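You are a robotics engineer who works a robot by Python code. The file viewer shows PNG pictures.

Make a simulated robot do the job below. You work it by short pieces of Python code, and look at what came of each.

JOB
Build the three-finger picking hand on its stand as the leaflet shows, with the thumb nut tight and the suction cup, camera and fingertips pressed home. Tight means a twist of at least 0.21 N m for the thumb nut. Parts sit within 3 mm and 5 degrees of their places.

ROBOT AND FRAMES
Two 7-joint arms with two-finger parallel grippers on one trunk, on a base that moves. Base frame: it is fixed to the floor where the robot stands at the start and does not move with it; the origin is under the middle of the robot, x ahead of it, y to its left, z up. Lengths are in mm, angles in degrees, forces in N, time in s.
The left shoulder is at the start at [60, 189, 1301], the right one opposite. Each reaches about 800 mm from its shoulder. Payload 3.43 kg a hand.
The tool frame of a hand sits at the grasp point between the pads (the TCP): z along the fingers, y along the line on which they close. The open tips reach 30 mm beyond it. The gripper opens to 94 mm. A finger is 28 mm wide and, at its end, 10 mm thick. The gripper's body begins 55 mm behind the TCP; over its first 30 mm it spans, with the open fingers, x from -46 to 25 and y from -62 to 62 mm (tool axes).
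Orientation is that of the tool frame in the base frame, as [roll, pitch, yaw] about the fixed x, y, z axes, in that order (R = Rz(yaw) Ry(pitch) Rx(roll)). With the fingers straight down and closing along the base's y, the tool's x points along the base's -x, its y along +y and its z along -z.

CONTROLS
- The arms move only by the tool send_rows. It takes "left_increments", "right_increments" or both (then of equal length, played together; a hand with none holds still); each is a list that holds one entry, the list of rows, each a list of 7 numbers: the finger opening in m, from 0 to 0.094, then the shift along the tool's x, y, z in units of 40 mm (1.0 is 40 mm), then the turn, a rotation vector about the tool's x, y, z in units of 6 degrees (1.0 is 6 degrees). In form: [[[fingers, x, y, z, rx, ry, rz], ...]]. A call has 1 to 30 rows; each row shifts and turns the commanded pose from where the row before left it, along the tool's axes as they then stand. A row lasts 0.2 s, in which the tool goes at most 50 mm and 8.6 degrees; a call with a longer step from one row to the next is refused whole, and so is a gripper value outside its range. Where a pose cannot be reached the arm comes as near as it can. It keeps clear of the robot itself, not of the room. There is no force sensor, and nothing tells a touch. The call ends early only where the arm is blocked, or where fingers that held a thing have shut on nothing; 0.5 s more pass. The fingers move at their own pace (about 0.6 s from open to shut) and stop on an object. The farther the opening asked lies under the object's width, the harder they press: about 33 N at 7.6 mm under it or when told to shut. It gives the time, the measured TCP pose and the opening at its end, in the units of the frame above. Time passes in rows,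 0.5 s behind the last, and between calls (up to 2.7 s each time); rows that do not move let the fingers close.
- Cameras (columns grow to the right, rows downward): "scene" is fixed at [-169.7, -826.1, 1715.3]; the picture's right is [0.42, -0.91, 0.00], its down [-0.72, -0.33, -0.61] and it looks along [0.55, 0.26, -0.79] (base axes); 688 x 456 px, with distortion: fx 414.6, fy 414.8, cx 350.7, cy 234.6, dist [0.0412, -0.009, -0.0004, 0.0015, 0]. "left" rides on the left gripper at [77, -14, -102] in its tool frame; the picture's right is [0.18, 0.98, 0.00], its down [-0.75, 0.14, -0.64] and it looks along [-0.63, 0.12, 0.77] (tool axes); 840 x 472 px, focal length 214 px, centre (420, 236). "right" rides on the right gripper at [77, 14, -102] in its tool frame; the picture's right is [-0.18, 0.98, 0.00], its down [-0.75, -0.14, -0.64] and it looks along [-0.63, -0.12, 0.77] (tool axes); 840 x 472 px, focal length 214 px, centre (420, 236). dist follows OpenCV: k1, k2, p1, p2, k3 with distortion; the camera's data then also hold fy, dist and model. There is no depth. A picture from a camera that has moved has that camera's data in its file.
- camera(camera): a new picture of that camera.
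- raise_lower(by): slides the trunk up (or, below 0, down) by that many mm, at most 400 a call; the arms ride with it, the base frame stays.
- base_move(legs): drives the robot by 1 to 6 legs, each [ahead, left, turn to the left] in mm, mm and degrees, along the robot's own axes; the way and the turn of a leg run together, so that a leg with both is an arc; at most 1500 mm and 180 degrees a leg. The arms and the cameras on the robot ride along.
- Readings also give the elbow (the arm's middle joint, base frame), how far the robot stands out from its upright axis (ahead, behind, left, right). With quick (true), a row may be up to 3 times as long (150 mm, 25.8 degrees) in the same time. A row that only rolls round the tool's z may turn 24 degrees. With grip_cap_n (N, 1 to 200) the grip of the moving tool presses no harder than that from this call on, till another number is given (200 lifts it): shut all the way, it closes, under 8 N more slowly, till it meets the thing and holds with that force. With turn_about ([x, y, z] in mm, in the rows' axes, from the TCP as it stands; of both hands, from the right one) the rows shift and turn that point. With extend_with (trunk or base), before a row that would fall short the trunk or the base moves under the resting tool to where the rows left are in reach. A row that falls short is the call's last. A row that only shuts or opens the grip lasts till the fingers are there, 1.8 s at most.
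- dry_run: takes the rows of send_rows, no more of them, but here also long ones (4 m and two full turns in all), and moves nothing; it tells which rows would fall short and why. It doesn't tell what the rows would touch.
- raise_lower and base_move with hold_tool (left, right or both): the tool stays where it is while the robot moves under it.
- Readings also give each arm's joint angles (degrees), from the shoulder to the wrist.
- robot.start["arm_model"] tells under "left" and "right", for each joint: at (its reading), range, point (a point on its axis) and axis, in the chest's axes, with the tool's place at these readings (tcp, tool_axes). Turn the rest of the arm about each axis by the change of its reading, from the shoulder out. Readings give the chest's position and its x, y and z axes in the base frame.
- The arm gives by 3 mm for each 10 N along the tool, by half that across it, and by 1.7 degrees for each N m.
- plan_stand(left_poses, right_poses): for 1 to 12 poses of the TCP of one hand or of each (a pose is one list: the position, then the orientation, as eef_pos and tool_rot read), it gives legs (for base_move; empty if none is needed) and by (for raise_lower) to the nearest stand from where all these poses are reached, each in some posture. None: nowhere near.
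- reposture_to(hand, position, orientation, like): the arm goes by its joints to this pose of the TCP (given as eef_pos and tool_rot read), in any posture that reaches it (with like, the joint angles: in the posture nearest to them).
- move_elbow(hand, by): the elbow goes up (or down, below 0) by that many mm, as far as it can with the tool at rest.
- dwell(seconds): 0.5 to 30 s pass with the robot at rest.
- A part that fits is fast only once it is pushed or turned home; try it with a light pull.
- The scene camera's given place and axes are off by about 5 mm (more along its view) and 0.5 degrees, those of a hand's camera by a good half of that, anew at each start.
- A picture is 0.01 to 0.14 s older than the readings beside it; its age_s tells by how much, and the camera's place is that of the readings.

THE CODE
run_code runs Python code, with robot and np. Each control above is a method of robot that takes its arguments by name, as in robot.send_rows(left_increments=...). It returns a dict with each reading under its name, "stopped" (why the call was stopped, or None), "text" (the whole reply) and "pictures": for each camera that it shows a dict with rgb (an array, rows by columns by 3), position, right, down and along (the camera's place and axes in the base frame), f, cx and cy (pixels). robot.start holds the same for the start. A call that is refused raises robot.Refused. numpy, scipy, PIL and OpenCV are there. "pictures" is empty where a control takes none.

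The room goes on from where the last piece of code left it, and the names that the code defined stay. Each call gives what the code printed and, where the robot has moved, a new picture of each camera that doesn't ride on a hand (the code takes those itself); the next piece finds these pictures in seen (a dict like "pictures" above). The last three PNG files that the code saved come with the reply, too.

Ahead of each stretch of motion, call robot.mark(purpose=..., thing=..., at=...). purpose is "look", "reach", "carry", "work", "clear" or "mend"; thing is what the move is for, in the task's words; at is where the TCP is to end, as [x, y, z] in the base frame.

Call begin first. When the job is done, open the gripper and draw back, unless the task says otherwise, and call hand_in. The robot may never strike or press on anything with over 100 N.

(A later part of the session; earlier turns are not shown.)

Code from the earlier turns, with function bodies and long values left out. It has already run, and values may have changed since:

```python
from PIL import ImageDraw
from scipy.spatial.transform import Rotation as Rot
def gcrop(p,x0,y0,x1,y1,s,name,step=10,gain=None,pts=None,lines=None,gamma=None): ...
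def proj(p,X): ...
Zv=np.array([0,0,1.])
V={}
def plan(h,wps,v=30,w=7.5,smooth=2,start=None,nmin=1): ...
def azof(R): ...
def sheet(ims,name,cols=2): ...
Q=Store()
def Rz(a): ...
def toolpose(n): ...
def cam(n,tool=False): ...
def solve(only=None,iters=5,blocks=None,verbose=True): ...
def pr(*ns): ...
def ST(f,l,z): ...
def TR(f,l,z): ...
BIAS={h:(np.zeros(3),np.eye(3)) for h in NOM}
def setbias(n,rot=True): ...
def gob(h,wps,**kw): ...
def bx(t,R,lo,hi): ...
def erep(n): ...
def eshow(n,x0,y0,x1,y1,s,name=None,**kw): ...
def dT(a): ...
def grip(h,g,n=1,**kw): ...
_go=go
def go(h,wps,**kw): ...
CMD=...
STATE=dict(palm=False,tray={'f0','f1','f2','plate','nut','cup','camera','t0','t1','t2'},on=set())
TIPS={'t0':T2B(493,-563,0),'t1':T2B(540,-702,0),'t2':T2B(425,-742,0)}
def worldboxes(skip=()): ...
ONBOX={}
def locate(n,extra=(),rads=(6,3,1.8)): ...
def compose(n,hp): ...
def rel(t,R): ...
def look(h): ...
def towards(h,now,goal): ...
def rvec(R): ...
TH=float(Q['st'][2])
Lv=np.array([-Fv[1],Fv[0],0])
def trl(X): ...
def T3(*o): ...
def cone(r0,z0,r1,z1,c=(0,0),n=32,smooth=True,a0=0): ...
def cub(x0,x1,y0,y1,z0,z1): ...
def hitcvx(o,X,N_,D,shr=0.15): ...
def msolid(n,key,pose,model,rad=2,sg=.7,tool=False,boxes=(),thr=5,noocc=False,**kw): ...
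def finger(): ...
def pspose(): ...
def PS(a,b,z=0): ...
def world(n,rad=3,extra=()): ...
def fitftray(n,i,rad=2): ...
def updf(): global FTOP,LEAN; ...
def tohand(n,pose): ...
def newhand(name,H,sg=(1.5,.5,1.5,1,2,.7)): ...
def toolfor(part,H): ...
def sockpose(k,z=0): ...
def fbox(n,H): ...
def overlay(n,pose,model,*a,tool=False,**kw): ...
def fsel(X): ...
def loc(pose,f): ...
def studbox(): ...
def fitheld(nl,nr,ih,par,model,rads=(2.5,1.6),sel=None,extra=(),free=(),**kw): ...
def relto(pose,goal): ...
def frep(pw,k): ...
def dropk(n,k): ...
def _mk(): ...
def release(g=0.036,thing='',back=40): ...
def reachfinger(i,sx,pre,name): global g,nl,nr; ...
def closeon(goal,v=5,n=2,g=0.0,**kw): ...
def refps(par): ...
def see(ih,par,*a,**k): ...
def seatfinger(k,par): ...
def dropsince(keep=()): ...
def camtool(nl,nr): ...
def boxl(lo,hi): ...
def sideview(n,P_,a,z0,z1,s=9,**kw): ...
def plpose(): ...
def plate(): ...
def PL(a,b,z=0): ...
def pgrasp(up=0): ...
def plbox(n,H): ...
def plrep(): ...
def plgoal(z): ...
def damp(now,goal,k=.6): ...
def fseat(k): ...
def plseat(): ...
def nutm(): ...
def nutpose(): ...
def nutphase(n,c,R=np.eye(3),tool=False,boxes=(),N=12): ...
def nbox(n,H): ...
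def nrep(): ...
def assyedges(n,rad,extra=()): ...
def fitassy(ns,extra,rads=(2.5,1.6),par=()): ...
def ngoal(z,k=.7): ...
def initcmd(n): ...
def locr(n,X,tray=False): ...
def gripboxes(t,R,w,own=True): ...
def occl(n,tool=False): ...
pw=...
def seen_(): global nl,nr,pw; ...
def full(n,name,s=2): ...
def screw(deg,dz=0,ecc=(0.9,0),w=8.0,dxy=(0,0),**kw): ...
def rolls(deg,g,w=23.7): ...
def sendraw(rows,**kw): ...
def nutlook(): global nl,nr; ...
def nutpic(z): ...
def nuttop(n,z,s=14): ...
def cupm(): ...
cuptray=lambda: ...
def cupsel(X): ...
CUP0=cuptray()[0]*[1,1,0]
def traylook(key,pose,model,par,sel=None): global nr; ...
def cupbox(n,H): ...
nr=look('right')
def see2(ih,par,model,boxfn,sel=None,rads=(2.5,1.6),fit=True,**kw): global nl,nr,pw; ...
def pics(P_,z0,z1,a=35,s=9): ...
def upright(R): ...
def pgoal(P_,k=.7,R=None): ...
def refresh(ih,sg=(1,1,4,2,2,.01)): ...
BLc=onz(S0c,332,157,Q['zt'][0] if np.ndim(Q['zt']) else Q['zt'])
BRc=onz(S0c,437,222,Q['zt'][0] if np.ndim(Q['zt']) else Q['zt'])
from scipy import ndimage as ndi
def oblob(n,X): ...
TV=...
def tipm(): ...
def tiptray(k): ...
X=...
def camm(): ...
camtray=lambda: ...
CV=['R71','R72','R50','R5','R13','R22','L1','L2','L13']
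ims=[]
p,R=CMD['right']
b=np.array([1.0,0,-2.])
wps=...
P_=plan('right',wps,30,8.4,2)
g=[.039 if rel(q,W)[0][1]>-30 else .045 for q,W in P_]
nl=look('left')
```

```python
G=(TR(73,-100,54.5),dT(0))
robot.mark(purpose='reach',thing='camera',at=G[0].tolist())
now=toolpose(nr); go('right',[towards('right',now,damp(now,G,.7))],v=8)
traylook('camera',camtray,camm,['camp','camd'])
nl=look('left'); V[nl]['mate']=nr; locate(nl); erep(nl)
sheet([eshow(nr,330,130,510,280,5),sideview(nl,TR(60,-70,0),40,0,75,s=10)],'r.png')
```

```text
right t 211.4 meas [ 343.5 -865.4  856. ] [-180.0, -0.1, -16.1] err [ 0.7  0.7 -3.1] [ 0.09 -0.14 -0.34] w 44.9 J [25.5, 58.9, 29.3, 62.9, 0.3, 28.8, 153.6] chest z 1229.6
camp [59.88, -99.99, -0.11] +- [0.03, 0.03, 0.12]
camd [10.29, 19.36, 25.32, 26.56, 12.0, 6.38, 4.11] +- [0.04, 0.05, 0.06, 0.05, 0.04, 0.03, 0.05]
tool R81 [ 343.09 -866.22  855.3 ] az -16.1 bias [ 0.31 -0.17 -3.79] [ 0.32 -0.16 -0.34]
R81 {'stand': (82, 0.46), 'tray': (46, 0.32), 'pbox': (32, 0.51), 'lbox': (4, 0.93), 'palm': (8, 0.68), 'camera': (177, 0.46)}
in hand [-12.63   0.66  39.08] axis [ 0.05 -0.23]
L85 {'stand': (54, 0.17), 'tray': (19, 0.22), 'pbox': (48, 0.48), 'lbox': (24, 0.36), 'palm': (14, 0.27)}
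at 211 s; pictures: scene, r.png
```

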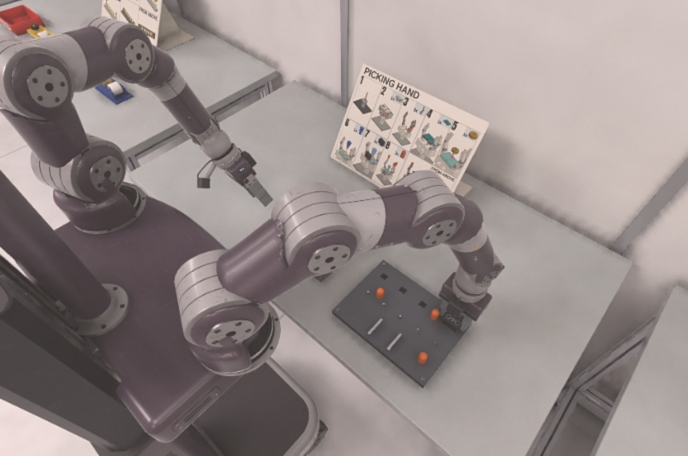

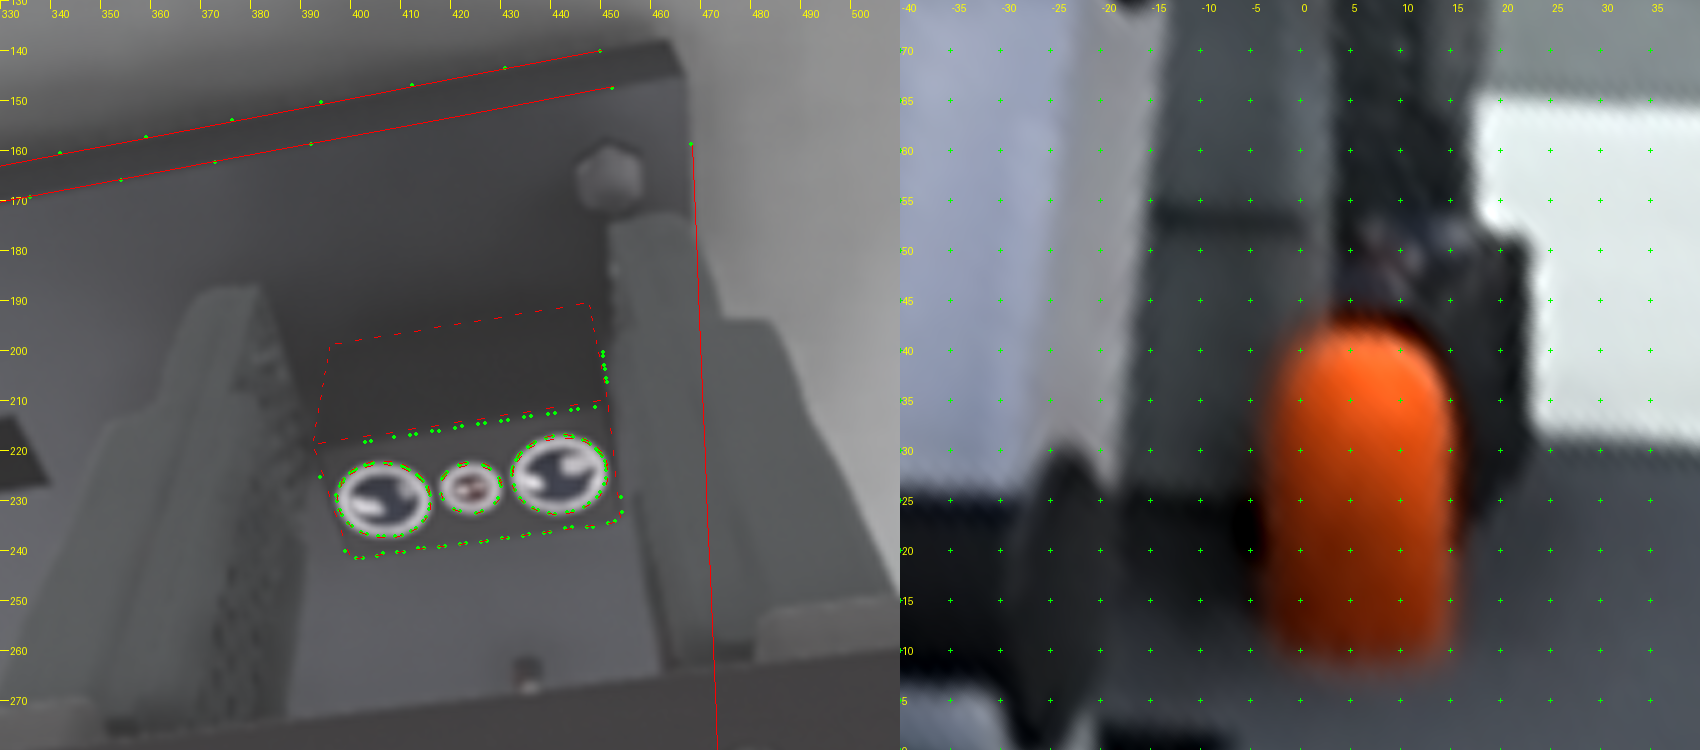

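```python
H0=tohand(nr,camtray()); H0=(H0[0]*[1,0,1],H0[1]); ihk=newhand('h_cam',H0,sg=(1.,.4,.8,1,2,.7))
grip('right',0.,1)
robot.mark(purpose='carry',thing='camera',at=ST(-53.6,0,120).tolist())
p,R=CMD['right']; go('right',[(p+Zv*12-Lv*.3,None,5),(p+Zv*50-Lv*.3,None,16)])
STATE['tray'].remove('camera')
def cambox(n,H):
    T,W=toolpose(n); return [bx(T+W@H[0],W@H[1],[-12.5,-21.5,-1],[12.5,21.5,28]),bx(T+W@H[0],W@H[1],[-6.5,-11.5,-14],[6.5,11.5,0])]
nr=look('right'); initcmd(nr); locate(nr,cambox(nr,ihk()))
nl=look('left'); V[nl]['mate']=nr; locate(nl,cambox(nr,ihk()))
fitheld(None,nr,ihk,'h_cam',camm,rads=(3,2,1.5),use=[1,2,3]); pr('h_cam'); setbias(nr)
sheet([eshow(nr,330,130,510,280,5),sideview(nl,TR(60,-100,0),40,25,100,s=10)],'r.png')
```

```text
right t 212.0 meas [ 343.5 -865.1  856.1] [-180.0, 0.0, -16.0] err [ 0.7  1.  -3. ] [ 0.11 -0.05 -0.24] w 38.7 J [25.5, 58.9, 29.3, 62.9, 0.3, 28.8, 153.7] chest z 1229.6
right t 213.5 meas [ 342.7 -866.8  905.2] [-180.0, -0.1, -16.0] err [ 0.  -0.5 -3.9] [ 0.09 -0.14 -0.24] w 38.7 J [25.6, 50.6, 29.4, 68.2, 0.3, 31.6, 153.5] chest z 1229.6
h_cam [-12.43, 0.03, 39.38, 0.2, -0.31, -0.0] +- [0.65, 0.27, 0.56, 0.56, 1.0, 0.47]
tool R82 [ 342.84 -866.52  906.24] az -16.03 bias [ 0.15 -0.17 -2.85] [ 0.2  -0.19 -0.27]
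at 214 s; pictures: scene, r.png
```

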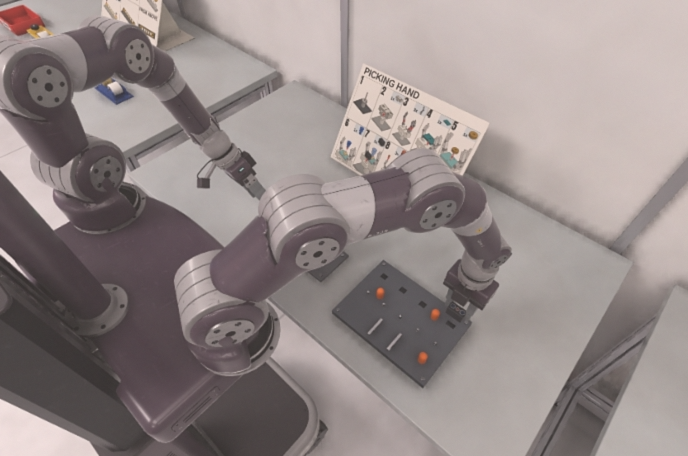

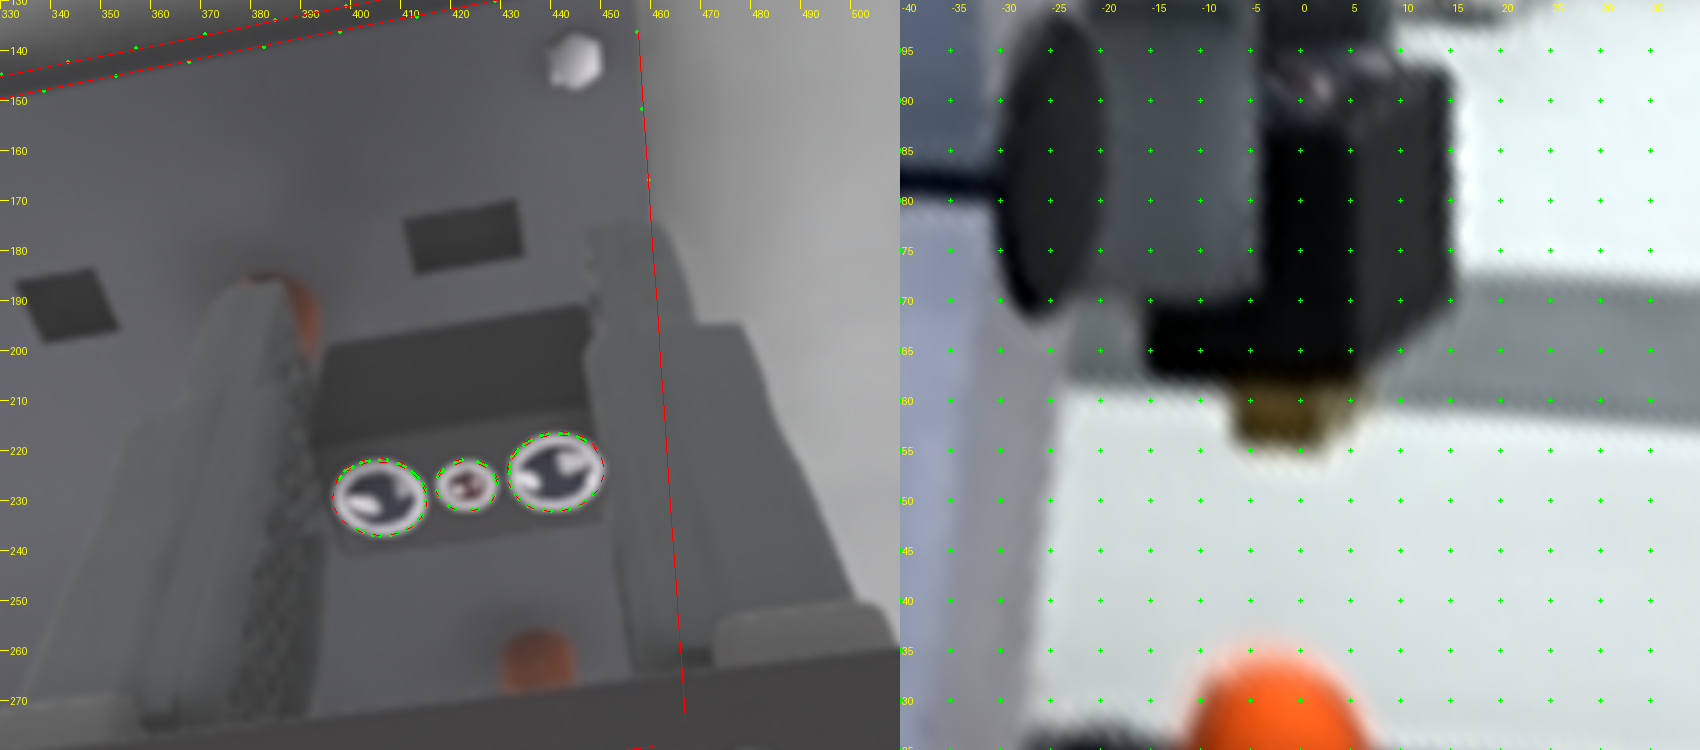

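```python
BIAS['right']=(np.array([.6,-.7,-2.]),Rz(-.3))
SL=PS(41,0,-14); print(rel(SL,pspose()[1])); RC=pspose()[1]@Rz(0); print(azof(RC)-TH)
RK=Rz(azof(RC))   # camera turned by 180 deg against the tray
T_,W_=toolfor((SL+Zv*20,RK),ihk()); print(rel(T_,W_),azof(W_)-TH)
wps=[(TR(58,-82,150),dT(22),25),(ST(-5,-240,172),dT(95),35),(ST(-66,-110,178),dT(165),35),(ST(-60,-12,168),W_,32),(T_,W_,16)]
robot.mark(purpose='carry',thing='camera',at=(T_-Zv*20).tolist())
gob('right',wps,w=8.4)
Q.add('plugd',[4.6,9.6,9.5],np.array([.5,.5,1.]),True)
def camm2():
    a,b,h=Q['plugd']; return camm()+[cub(-a,a,-b,b,-h,0)]
see2(ihk,'h_cam',camm2,cambox,fit=False)
u,v=proj(cam(nl),pw()[0])
sheet([overlay(nr,pw,camm2,350,150,490,270,6),overlay(nl,pw,camm2,u-50,v-42,u+50,v+42,9,gamma=.7)],'r.png'); full(nl,'l.png')
```

```text
(array([-41.31,  -0.09,  81.01]), array([[-1.  , -0.01, -0.  ],
       [ 0.01, -1.  , -0.  ],
       [-0.  , -0.  ,  1.  ]]))
179.40716059386895
(array([-53.5 ,   0.04, 140.46]), array([[-1.  ,  0.01, -0.01],
       [ 0.01,  1.  , -0.  ],
       [ 0.01, -0.  , -1.  ]])) 179.29223495842638
right t 219.8 meas [ 330.7 -456.   941.1] [179.9, -0.5, 163.7] err [ 2.9  0.5 -2.6] [ 0.16  0.1  -0.02] w 38.7 J [-33.8, 27.1, 41.6, 95.0, 0.9, 16.4, 32.8] chest z 1229.2
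tool R83 [ 329.47 -457.56  940.88] az 163.56 bias [ 1.67 -1.06 -2.78] [ 0.14 -0.06 -0.16]
h_cam [-12.43, 0.03, 39.38, 0.2, -0.31, -0.0] +- [0.65, 0.27, 0.56, 0.56, 1.0, 0.47]
R83 {'stand': (29, 0.1), 'pbox': (3, 0.53), 'lbox': (19, 0.36), 'palm': (4, 0.28)}
L87 {'stand': (54, 0.17), 'tray': (16, 0.24), 'pbox': (35, 0.37), 'lbox': (20, 0.35), 'palm': (8, 0.4), 'fsA': (94, 0.45), 'fsC': (181, 0.35)}
part [-40.17  -0.01 100.23] tilt [-0.02 -0.15]
at 220 s; pictures: scene, r.png, l.png
```

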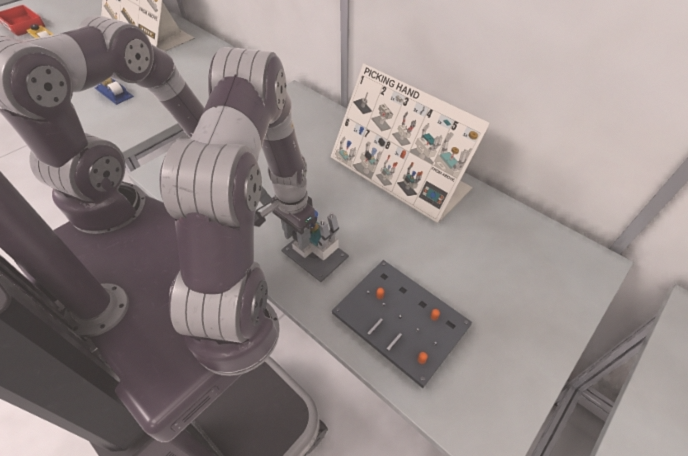

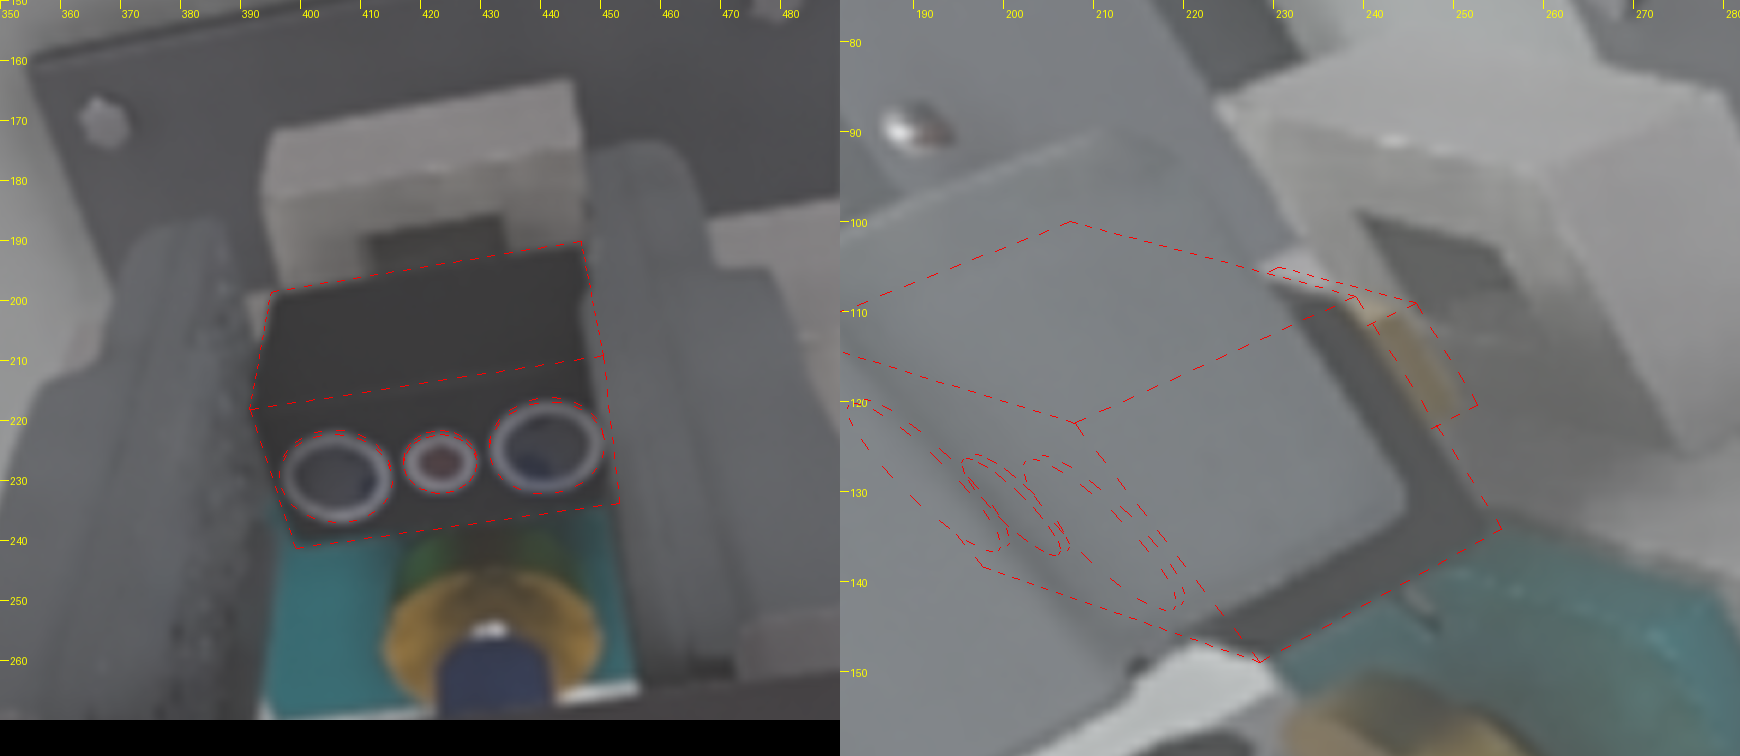

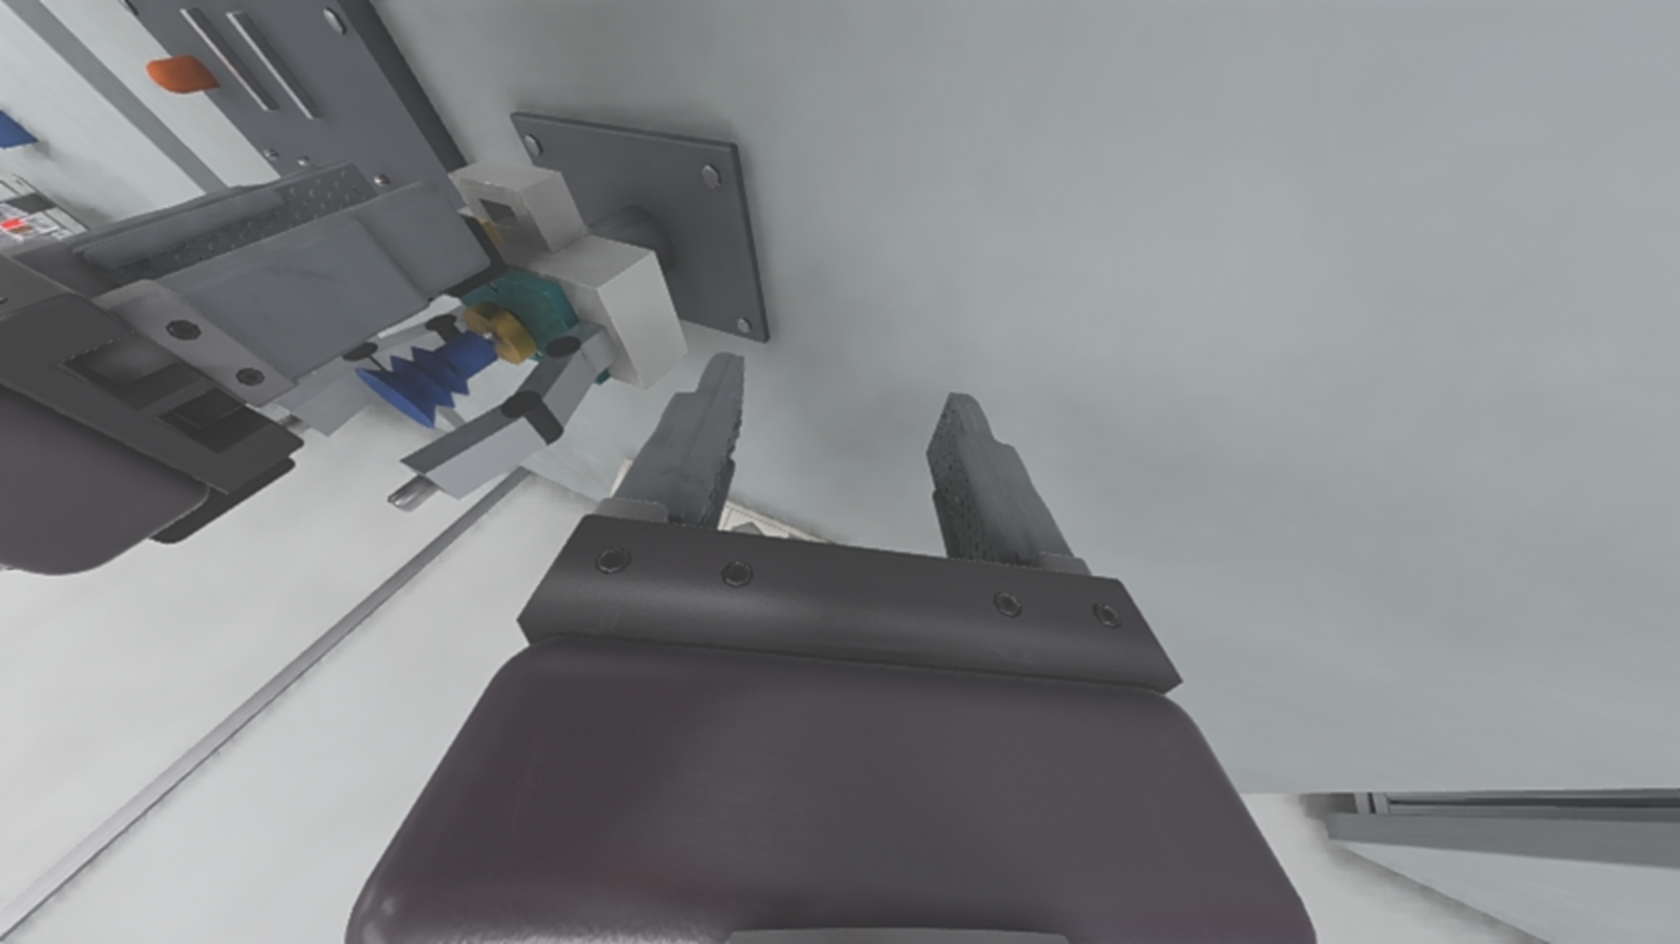

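```python
pr('ps','fsA','fsB','fsC')
OLD={k:Q[k].copy() for k in ('ps','fsA','fsB','fsC')}
NEW=['L76','L84','L78','R74','R75','R66','R68','R70','R80','R83','L87']
cupon=STATE['on']; 
for n in ('L76','L84'): assyedges(n,1.8,())
for it in range(2):
    solve(only=['ps','fsA','fsB','fsC']+['v_'+n for n in NEW],iters=2,verbose=False,blocks=lambda k:k[1] in NEW and k[2] not in ('held',))
pr('ps','fsA','fsB','fsC'); print(rel(PS(41,0,-14),pspose()[1])[0],azof(pspose()[1])-TH)
for k in 'ABC': print(k,rel(loc(fseat(k),lambda:(Q['fd'][0],0,102))(),fseat(k)()[1]))
Q.add('cbody',[11,20,24],np.array([.4,.3,.7]),True); Q.add('plugd',[4.6,9.6,8.5],np.array([.4,.4,1.]),True)
def camm2():
    a,b,h=Q['plugd']; A,B,H=Q['cbody']; return [cub(-A,A,-B,B,0,H)]+camm()[1:]+[cub(-a,a,-b,b,-h,0)]
def fingerboxes(n,w):
    T,W=toolpose(n); return [bx(T,W,[-15.2,w/2-.3,-55],[15.2,w/2+12,31]),bx(T,W,[-15.2,-w/2-12,-55],[15.2,-w/2+.3,31])]
def fitcam(ih,par,free=(),rads=(2.5,1.6)):
    global pw
    pw=compose(nr,ih)
    for rad in rads:
        msolid(nr,'held',ih,camm2,rad,sg=.7,tool=True,noocc=True,sel=lambda X:(np.abs(X[:,1])<17.5)&((X[:,2]>25.2)|(np.abs(X[:,2])<.1)),step=2)
        msolid(nl,'held',pw,camm2,rad,sg=.6,noocc=True,thr=3,boxes=fingerboxes(nr,38.7)+[bx(*pspose(),[28,-22,-34],[54,22,-13.5])],use=[0,4],step=1.5,margin=1.)
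        solve(only=[par,'v_'+nr,'v_'+nl]+list(free),iters=2,verbose=False)
    pr(par,*free); setbias(nr); erep(nr); erep(nl)
    t,R=relto(pw(),pspose()) if False else (pspose()[1].T@(pw()[0]-PS(41,0,-14)),pspose()[1].T@pw()[1]); print('to slot (palm axes)',t,'rot',rvec(R))
fitcam(ihk,'h_cam',['cbody','plugd'])
u,v=proj(cam(nl),pw()[0])
sheet([eshow(nr,350,150,490,270,6),eshow(nl,u-40,v-42,u+60,v+42,9,gamma=.7,gain='auto')],'r.png')
```

```text
ps [-0.33, -0.52, 95.06, 0.04, -0.07, -0.58] +- [0.06, 0.1, 0.09, 0.06, 0.07, 0.05]
fsA [0.63, 0.19, -0.17, -0.01, -0.94, 0.22] +- [0.11, 0.08, 0.12, 0.09, 0.1, 0.17]
fsB [0.05, 0.09, -0.06, -0.37, 0.21, -0.13] +- [0.22, 0.1, 0.1, 0.11, 0.22, 0.19]
fsC [0.65, -0.3, -0.17, 0.08, -0.86, -0.23] +- [0.12, 0.09, 0.09, 0.1, 0.11, 0.18]
ps [-0.25, -0.46, 95.01, 0.04, 0.01, -0.56] +- [0.06, 0.07, 0.08, 0.05, 0.06, 0.04]
fsA [0.57, 0.05, -0.07, 0.04, -0.91, 0.03] +- [0.15, 0.12, 0.11, 0.14, 0.16, 0.33]
fsB [0.53, 0.23, -0.02, -0.01, -0.44, -0.26] +- [0.12, 0.09, 0.1, 0.1, 0.13, 0.21]
fsC [0.52, -0.29, -0.19, 0.06, -0.81, -0.02] +- [0.07, 0.07, 0.09, 0.08, 0.08, 0.14]
[-41.25  -0.05  81.02] 179.42310285777492
A (array([ 14.25, -53.12, 196.98]), array([[-0.01,  1.  , -0.  ],
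       [-1.  , -0.01,  0.02],
       [ 0.02,  0.  ,  1.  ]]))
B (array([-15.54, -53.62, 197.  ]), array([[-0.01,  1.  ,  0.  ],
       [-1.  , -0.01,  0.01],
       [ 0.01, -0.  ,  1.  ]]))
C (array([  0.68,  52.03, 196.93]), array([[ 0.01, -1.  ,  0.  ],
       [ 1.  ,  0.01, -0.01],
       [ 0.01,  0.  ,  1.  ]]))
h_cam [-12.72, 0.26, 39.27, -0.26, -1.04, -0.38] +- [0.21, 0.22, 0.31, 0.46, 0.29, 0.35]
cbody [10.4, 19.81, 24.39] +- [0.09, 0.26, 0.22]
plugd [4.25, 9.66, 8.8] +- [0.13, 0.33, 0.24]
tool R83 [ 329.24 -457.53  941.7 ] az 163.58 bias [ 1.44 -1.03 -1.97] [ 0.16 -0.06 -0.14]
R83 {'stand': (29, 0.14), 'pbox': (3, 0.42), 'lbox': (19, 0.42), 'palm': (4, 0.18), 'held': (147, 0.26)}
L87 {'stand': (54, 0.17), 'tray': (16, 0.24), 'pbox': (35, 0.36), 'lbox': (20, 0.34), 'palm': (8, 0.45), 'fsA': (94, 0.44), 'fsC': (181, 0.35), 'held': (107, 0.42)}
to slot (palm axes) [-1.12 -0.26 20.13] rot [-0.59  0.75  0.52]
at 220 s; pictures: r.png
```

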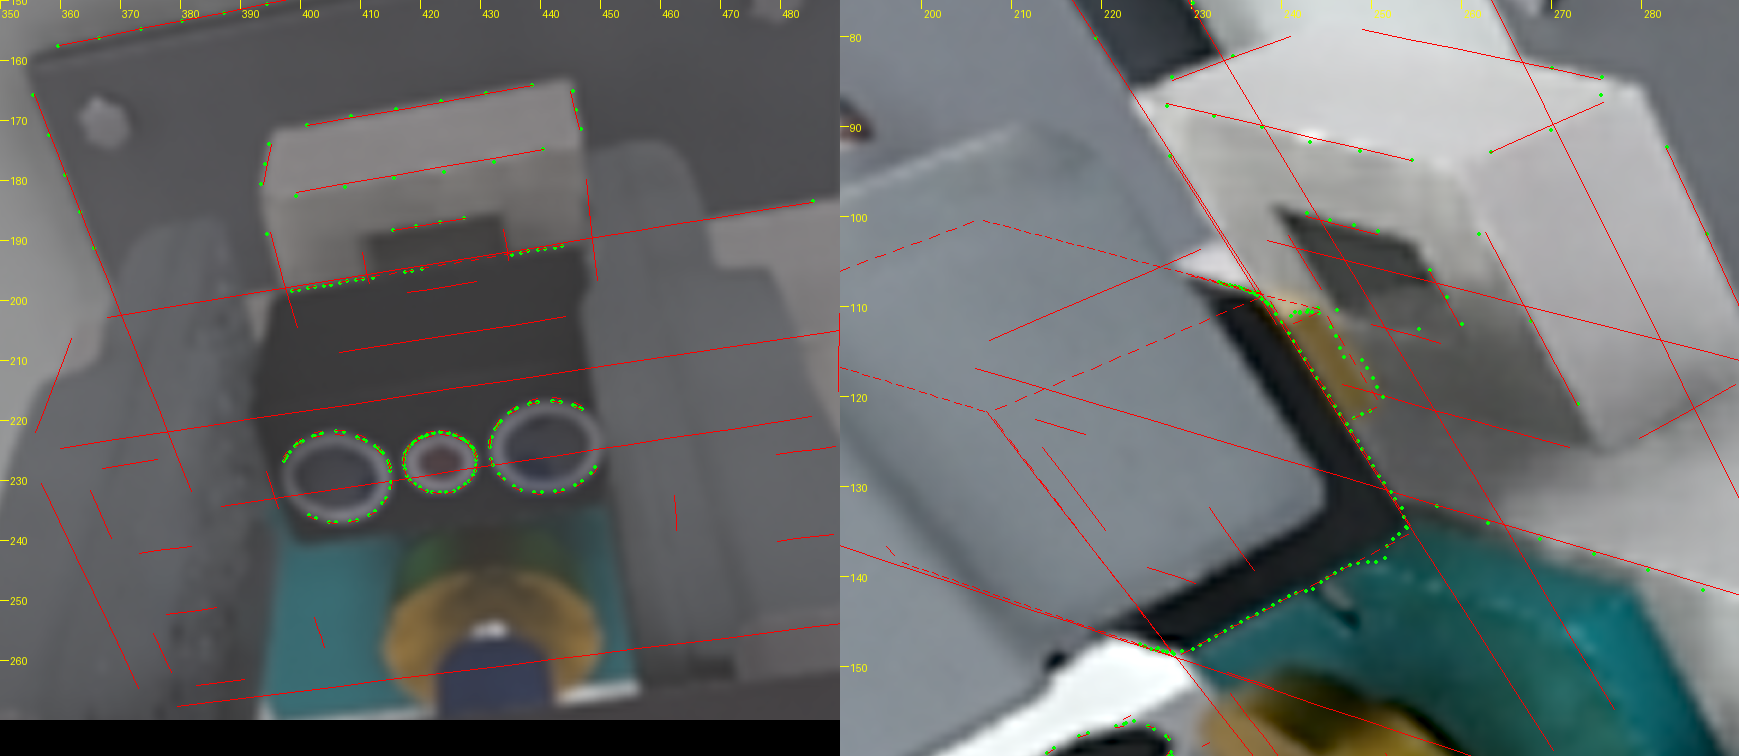

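```python
def camgoal(z,k=.7,kr=.3):
    now=pw(); Rg=Rot.from_rotvec(kr*np.radians(rvec(pspose()[1]@now[1].T))).as_matrix()@now[1]
    g=PS(41,0,-14+z); e=g-now[0]; e[2]=0
    return towards('right',now,(g-(1-k)*e,Rg))
def camsee(ih,par,free=(),**kw):
    see2(ih,par,camm2,cambox,fit=False); fitcam(ih,par,free,**kw)
    u,v=proj(cam(nl),pw()[0])
    sheet([eshow(nr,350,150,490,270,6),gcrop(cam(nl),u-30,v-32,u+45,v+32,12,None,gamma=.7,gain='auto')],'r.png')
go('right',[camgoal(10.0,.75)],v=4); camsee(ihk,'h_cam',['cbody','plugd'])
```

```text
right t 220.8 meas [ 328.7 -457.2  930.6] [179.9, -0.5, 163.7] err [ 1.6 -0.9 -3. ] [ 0.27 -0.17  0.13] w 38.7 J [-33.9, 28.6, 42.1, 94.1, 0.8, 15.3, 32.9] chest z 1229.2
tool R84 [ 328.68 -457.36  931.09] az 163.58 bias [ 1.54 -1.03 -2.5 ] [ 0.15 -0.27  0.01]
h_cam [-12.72, 0.26, 39.27, -0.26, -1.04, -0.38] +- [0.21, 0.22, 0.31, 0.46, 0.29, 0.35]
R84 {'stand': (29, 0.12), 'pbox': (3, 0.6), 'lbox': (16, 0.29)}
L88 {'stand': (54, 0.18), 'tray': (15, 0.25), 'pbox': (32, 0.39), 'lbox': (16, 0.31), 'fsA': (45, 0.37), 'fsC': (182, 0.34)}
part [-40.71   0.11  90.53] tilt [-0.73 -0.5 ]
h_cam [-12.69, 0.14, 39.25, 0.0, -0.98, -0.26] +- [0.11, 0.2, 0.15, 0.42, 0.2, 0.3]
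cbody [10.54, 19.68, 24.38] +- [0.06, 0.25, 0.17]
plugd [4.29, 9.56, 8.9] +- [0.11, 0.31, 0.2]
tool R84 [ 328.3  -457.28  931.76] az 163.59 bias [ 1.16 -0.95 -1.83] [ 0.15 -0.31  0.02]
R84 {'stand': (29, 0.14), 'pbox': (3, 0.5), 'lbox': (16, 0.36), 'held': (160, 0.28)}
L88 {'stand': (54, 0.19), 'tray': (15, 0.26), 'pbox': (32, 0.38), 'lbox': (16, 0.3), 'fsA': (45, 0.36), 'fsC': (182, 0.35), 'held': (68, 0.53)}
to slot (palm axes) [-0.15 -0.03 10.21] rot [-0.22  0.72  0.41]
at 221 s; pictures: scene, r.png
```

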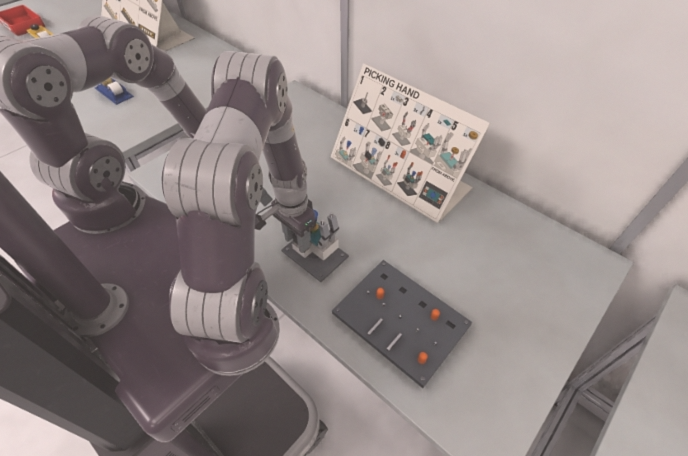

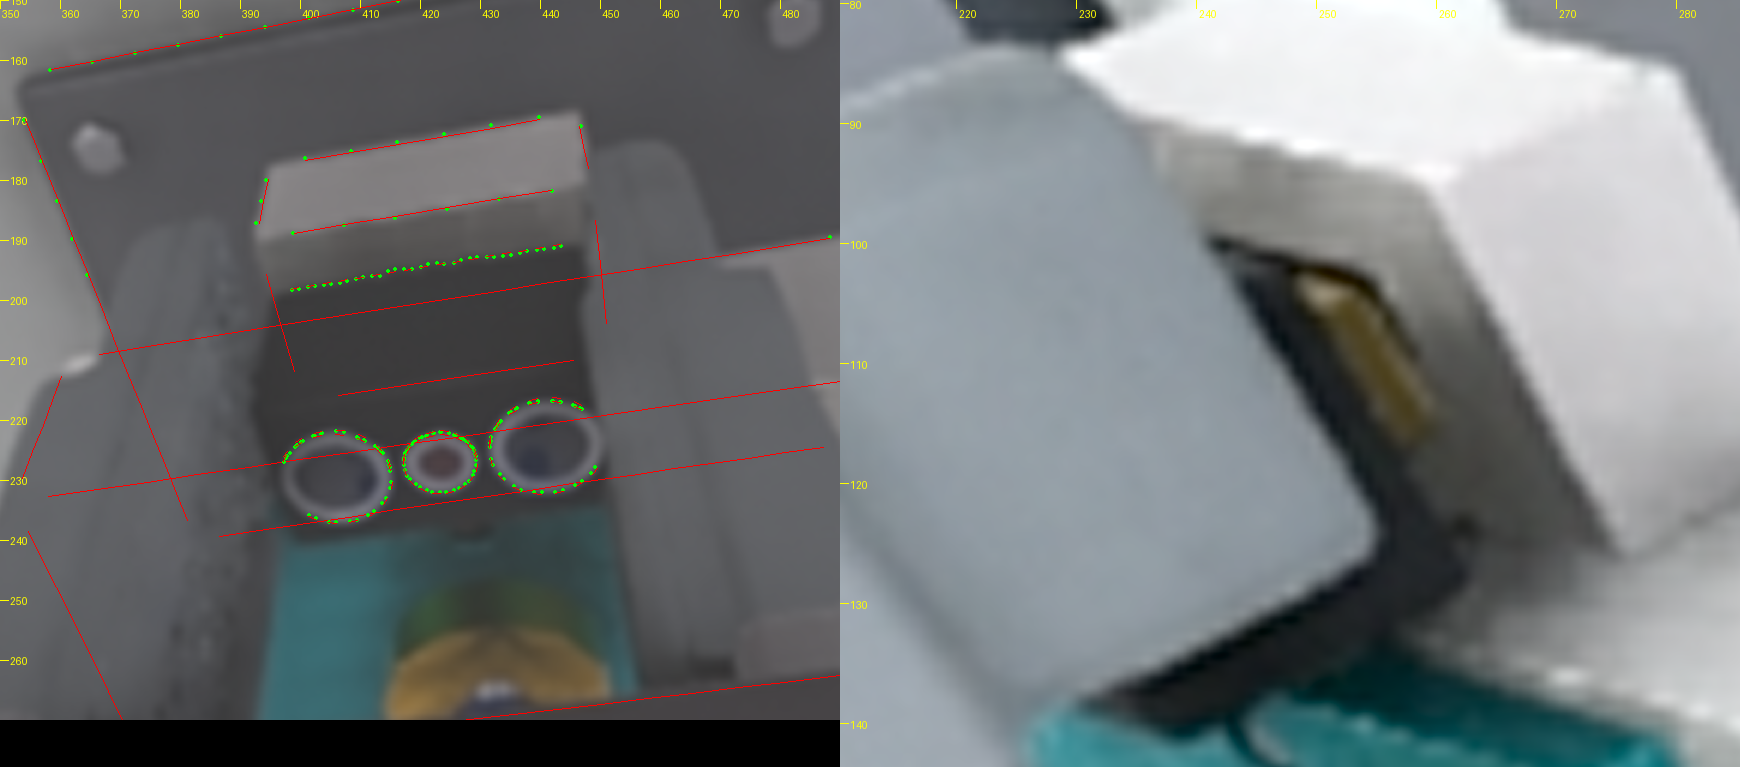

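```python
go('right',[camgoal(4.0,.75)],v=2); camsee(ihk,'h_cam'); full(nl,'l.png')
```

```text
right t 222.2 meas [ 329.5 -456.5  923.8] [-179.6, -0.8, 163.0] err [ 2.3 -0.2 -3.6] [-0.12  0.04 -0.44] w 38.7 J [-33.9, 30.1, 42.1, 93.0, 0.7, 15.6, 33.5] chest z 1229.2
tool R85 [ 328.65 -456.59  924.74] az 163.02 bias [ 1.45 -0.3  -2.68] [-0.16  0.1  -0.42]
h_cam [-12.69, 0.14, 39.25, 0.0, -0.98, -0.26] +- [0.11, 0.2, 0.15, 0.42, 0.2, 0.3]
R85 {'stand': (29, 0.11), 'pbox': (4, 0.44), 'lbox': (15, 0.26)}
L89 {'stand': (54, 0.18), 'tray': (14, 0.25), 'pbox': (33, 0.37), 'lbox': (13, 0.17), 'fsA': (37, 0.38), 'fsC': (182, 0.36)}
part [-41.32   0.3   84.1 ] tilt [-0.18  0.22]
h_cam [-12.72, 0.15, 39.25, -0.02, -1.06, -0.3] +- [0.06, 0.14, 0.06, 0.29, 0.12, 0.22]
tool R85 [ 328.3  -456.63  925.27] az 163.04 bias [ 1.1  -0.34 -2.16] [-0.13  0.04 -0.4 ]
R85 {'stand': (29, 0.17), 'pbox': (4, 0.37), 'lbox': (15, 0.3), 'held': (160, 0.29)}
L89 {'stand': (54, 0.18), 'tray': (14, 0.25), 'pbox': (33, 0.36), 'lbox': (13, 0.17), 'fsA': (37, 0.38), 'fsC': (182, 0.37), 'held': (59, 0.29)}
to slot (palm axes) [ 0.33 -0.25  3.62] rot [ 0.18  0.32 -0.09]
at 222 s; pictures: scene, r.png, l.png
```

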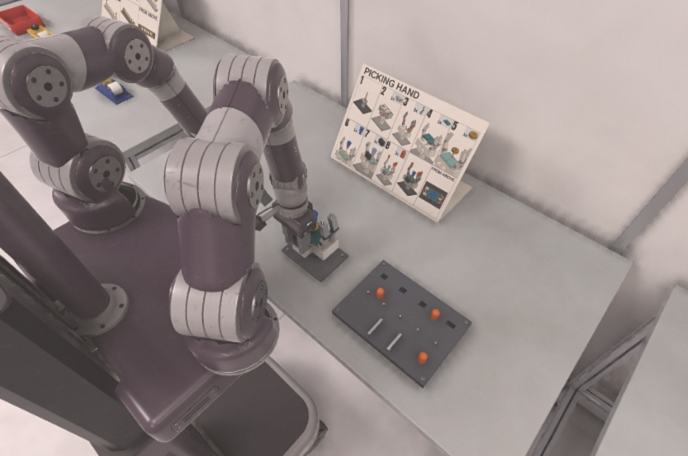

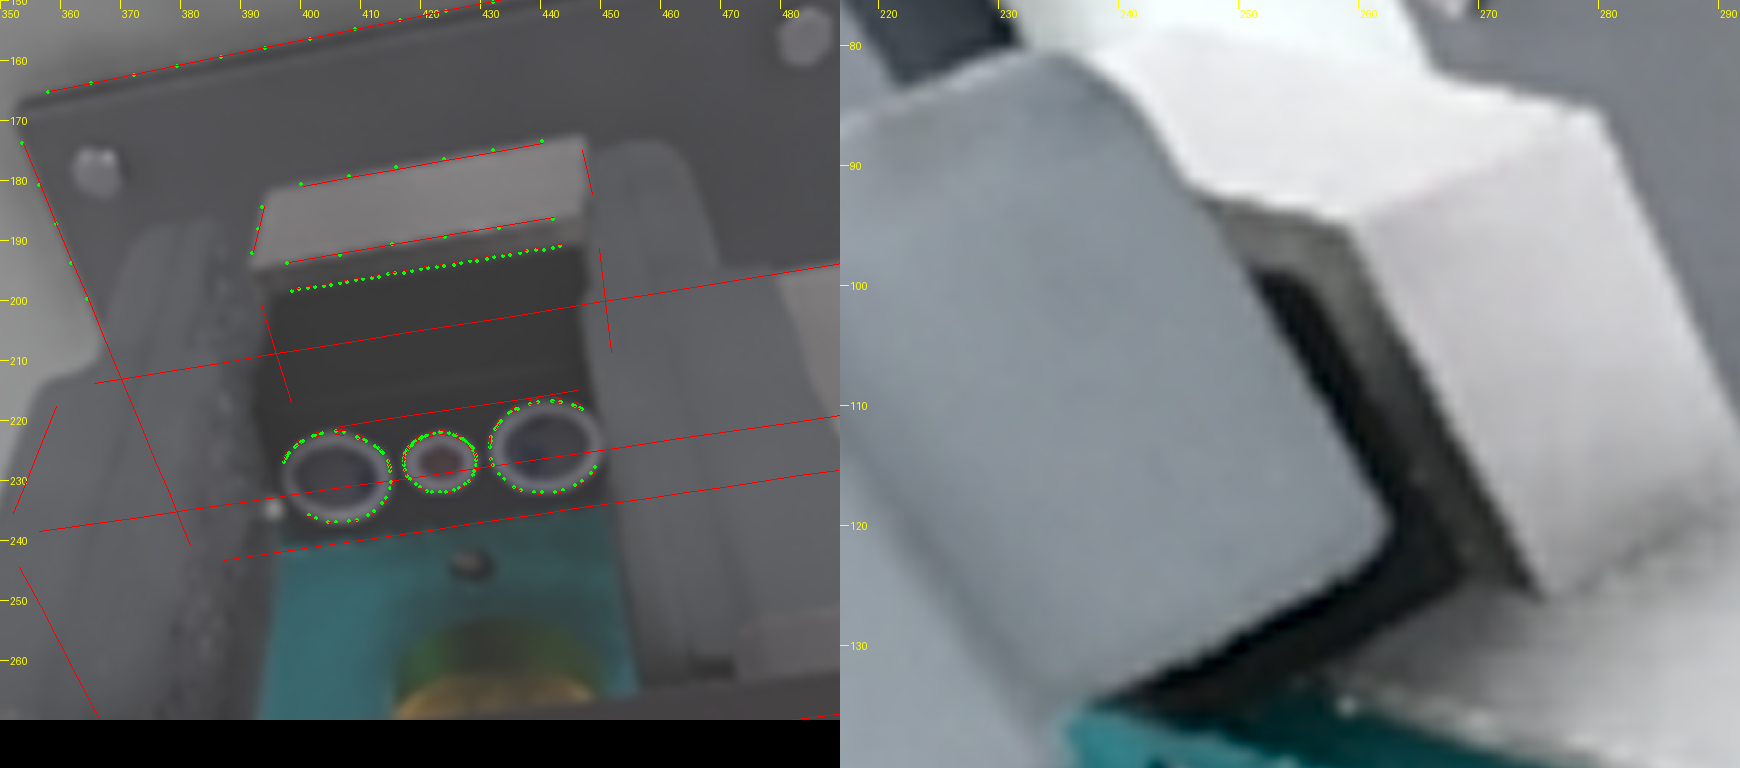

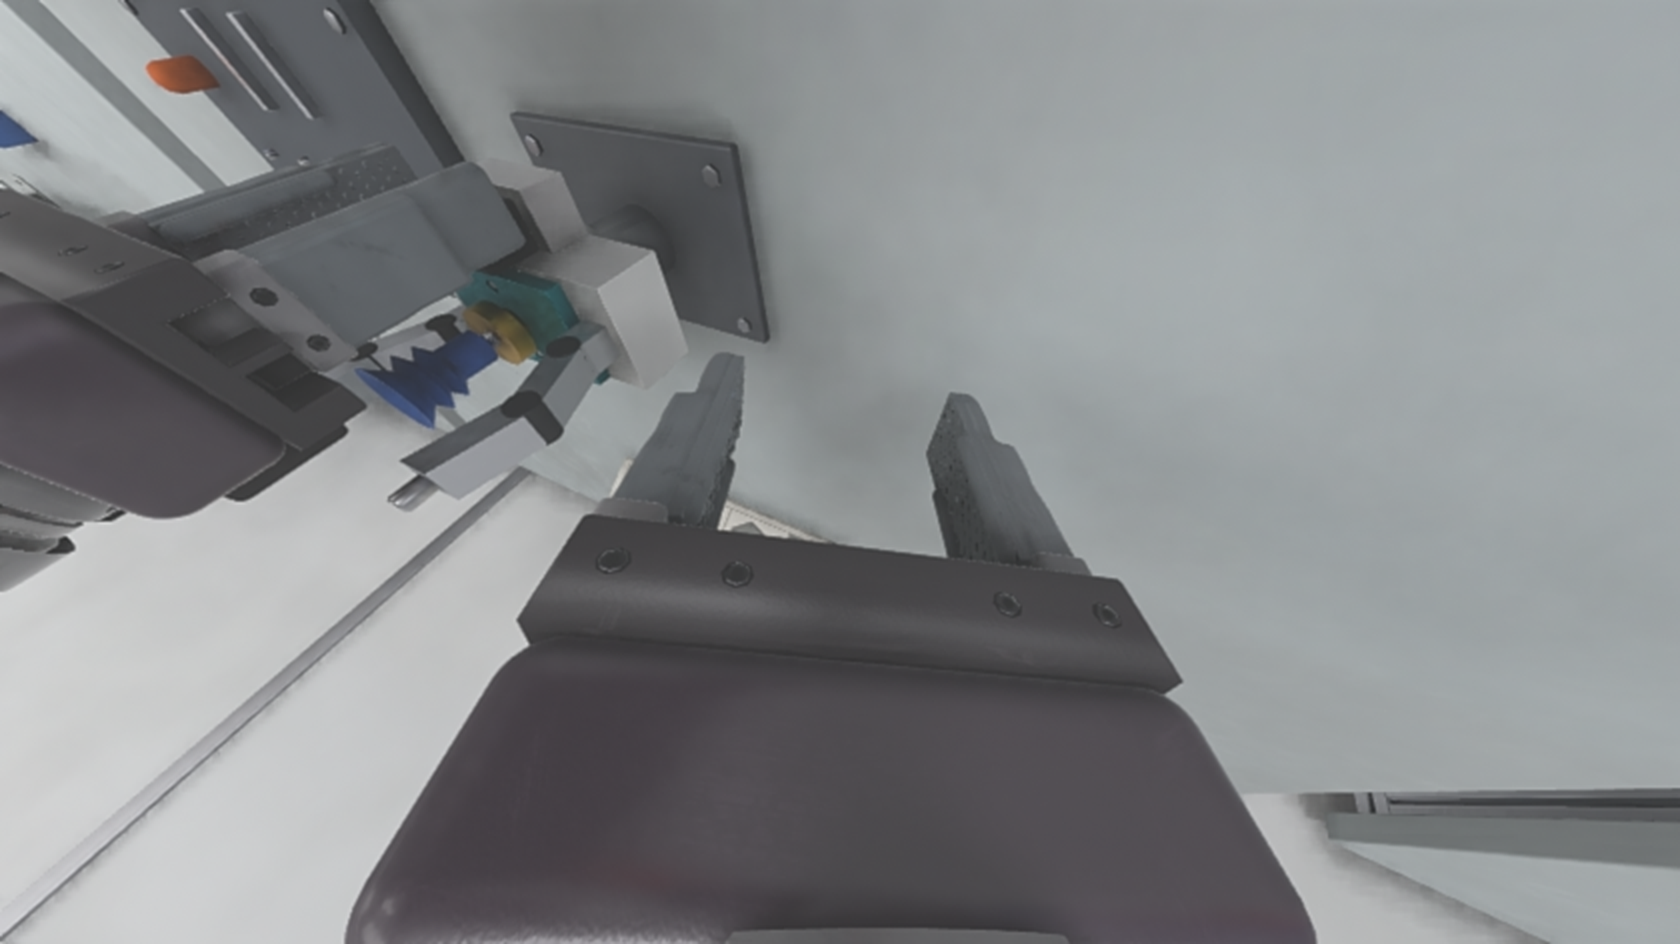

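```python
robot.mark(purpose='work',thing='camera',at=ST(-54,0,120.4).tolist())
go('right',[camgoal(-7.5,.5)],v=2.5)
ihk2,par=refresh(ihk,sg=(1,.4,3,1,2,.7)); camsee(ihk2,par,rads=(3,2,1.5)); full(nl,'l.png')
```

```text
right t 223.5 meas [ 329.  -457.1  921.4] [-179.8, -0.4, 163.0] err [ 1.6 -0.6  5.1] [-0.13 -0.48 -0.47] w 38.7 J [-34.0, 30.6, 42.3, 92.6, 0.2, 14.9, 34.0] chest z 1229.2
tool R86 [ 328.46 -456.85  922.43] az 163.06 bias [ 1.09 -0.33  6.1 ] [-0.15 -0.39 -0.41]
hh4 [-12.72, 0.15, 39.25, 0.0, 0.0, 0.0] +- None
R86 {'stand': (30, 0.1), 'pbox': (4, 0.42), 'lbox': (8, 0.24)}
L90 {'stand': (54, 0.18), 'tray': (16, 0.26), 'pbox': (30, 0.38), 'lbox': (10, 0.14), 'fsA': (35, 0.38), 'fsC': (181, 0.36)}
part [-41.14   0.15  81.87] tilt [-0.63 -0.  ]
hh4 [-12.96, 0.23, 39.14, -0.2, -0.73, 0.09] +- [0.22, 0.24, 0.37, 0.52, 0.33, 0.4]
tool R86 [ 328.18 -456.91  923.03] az 163.07 bias [ 0.81 -0.4   6.7 ] [-0.11 -0.42 -0.4 ]
R86 {'stand': (30, 0.15), 'pbox': (4, 0.3), 'lbox': (8, 0.28), 'held': (155, 0.28)}
L90 {'stand': (54, 0.18), 'tray': (16, 0.27), 'pbox': (30, 0.37), 'lbox': (10, 0.14), 'fsA': (35, 0.38), 'fsC': (181, 0.36), 'held': (34, 0.6)}
to slot (palm axes) [-0.11 -0.17  1.56] rot [-0.21  1.38 -0.15]
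at 224 s; pictures: scene, r.png, l.png
```

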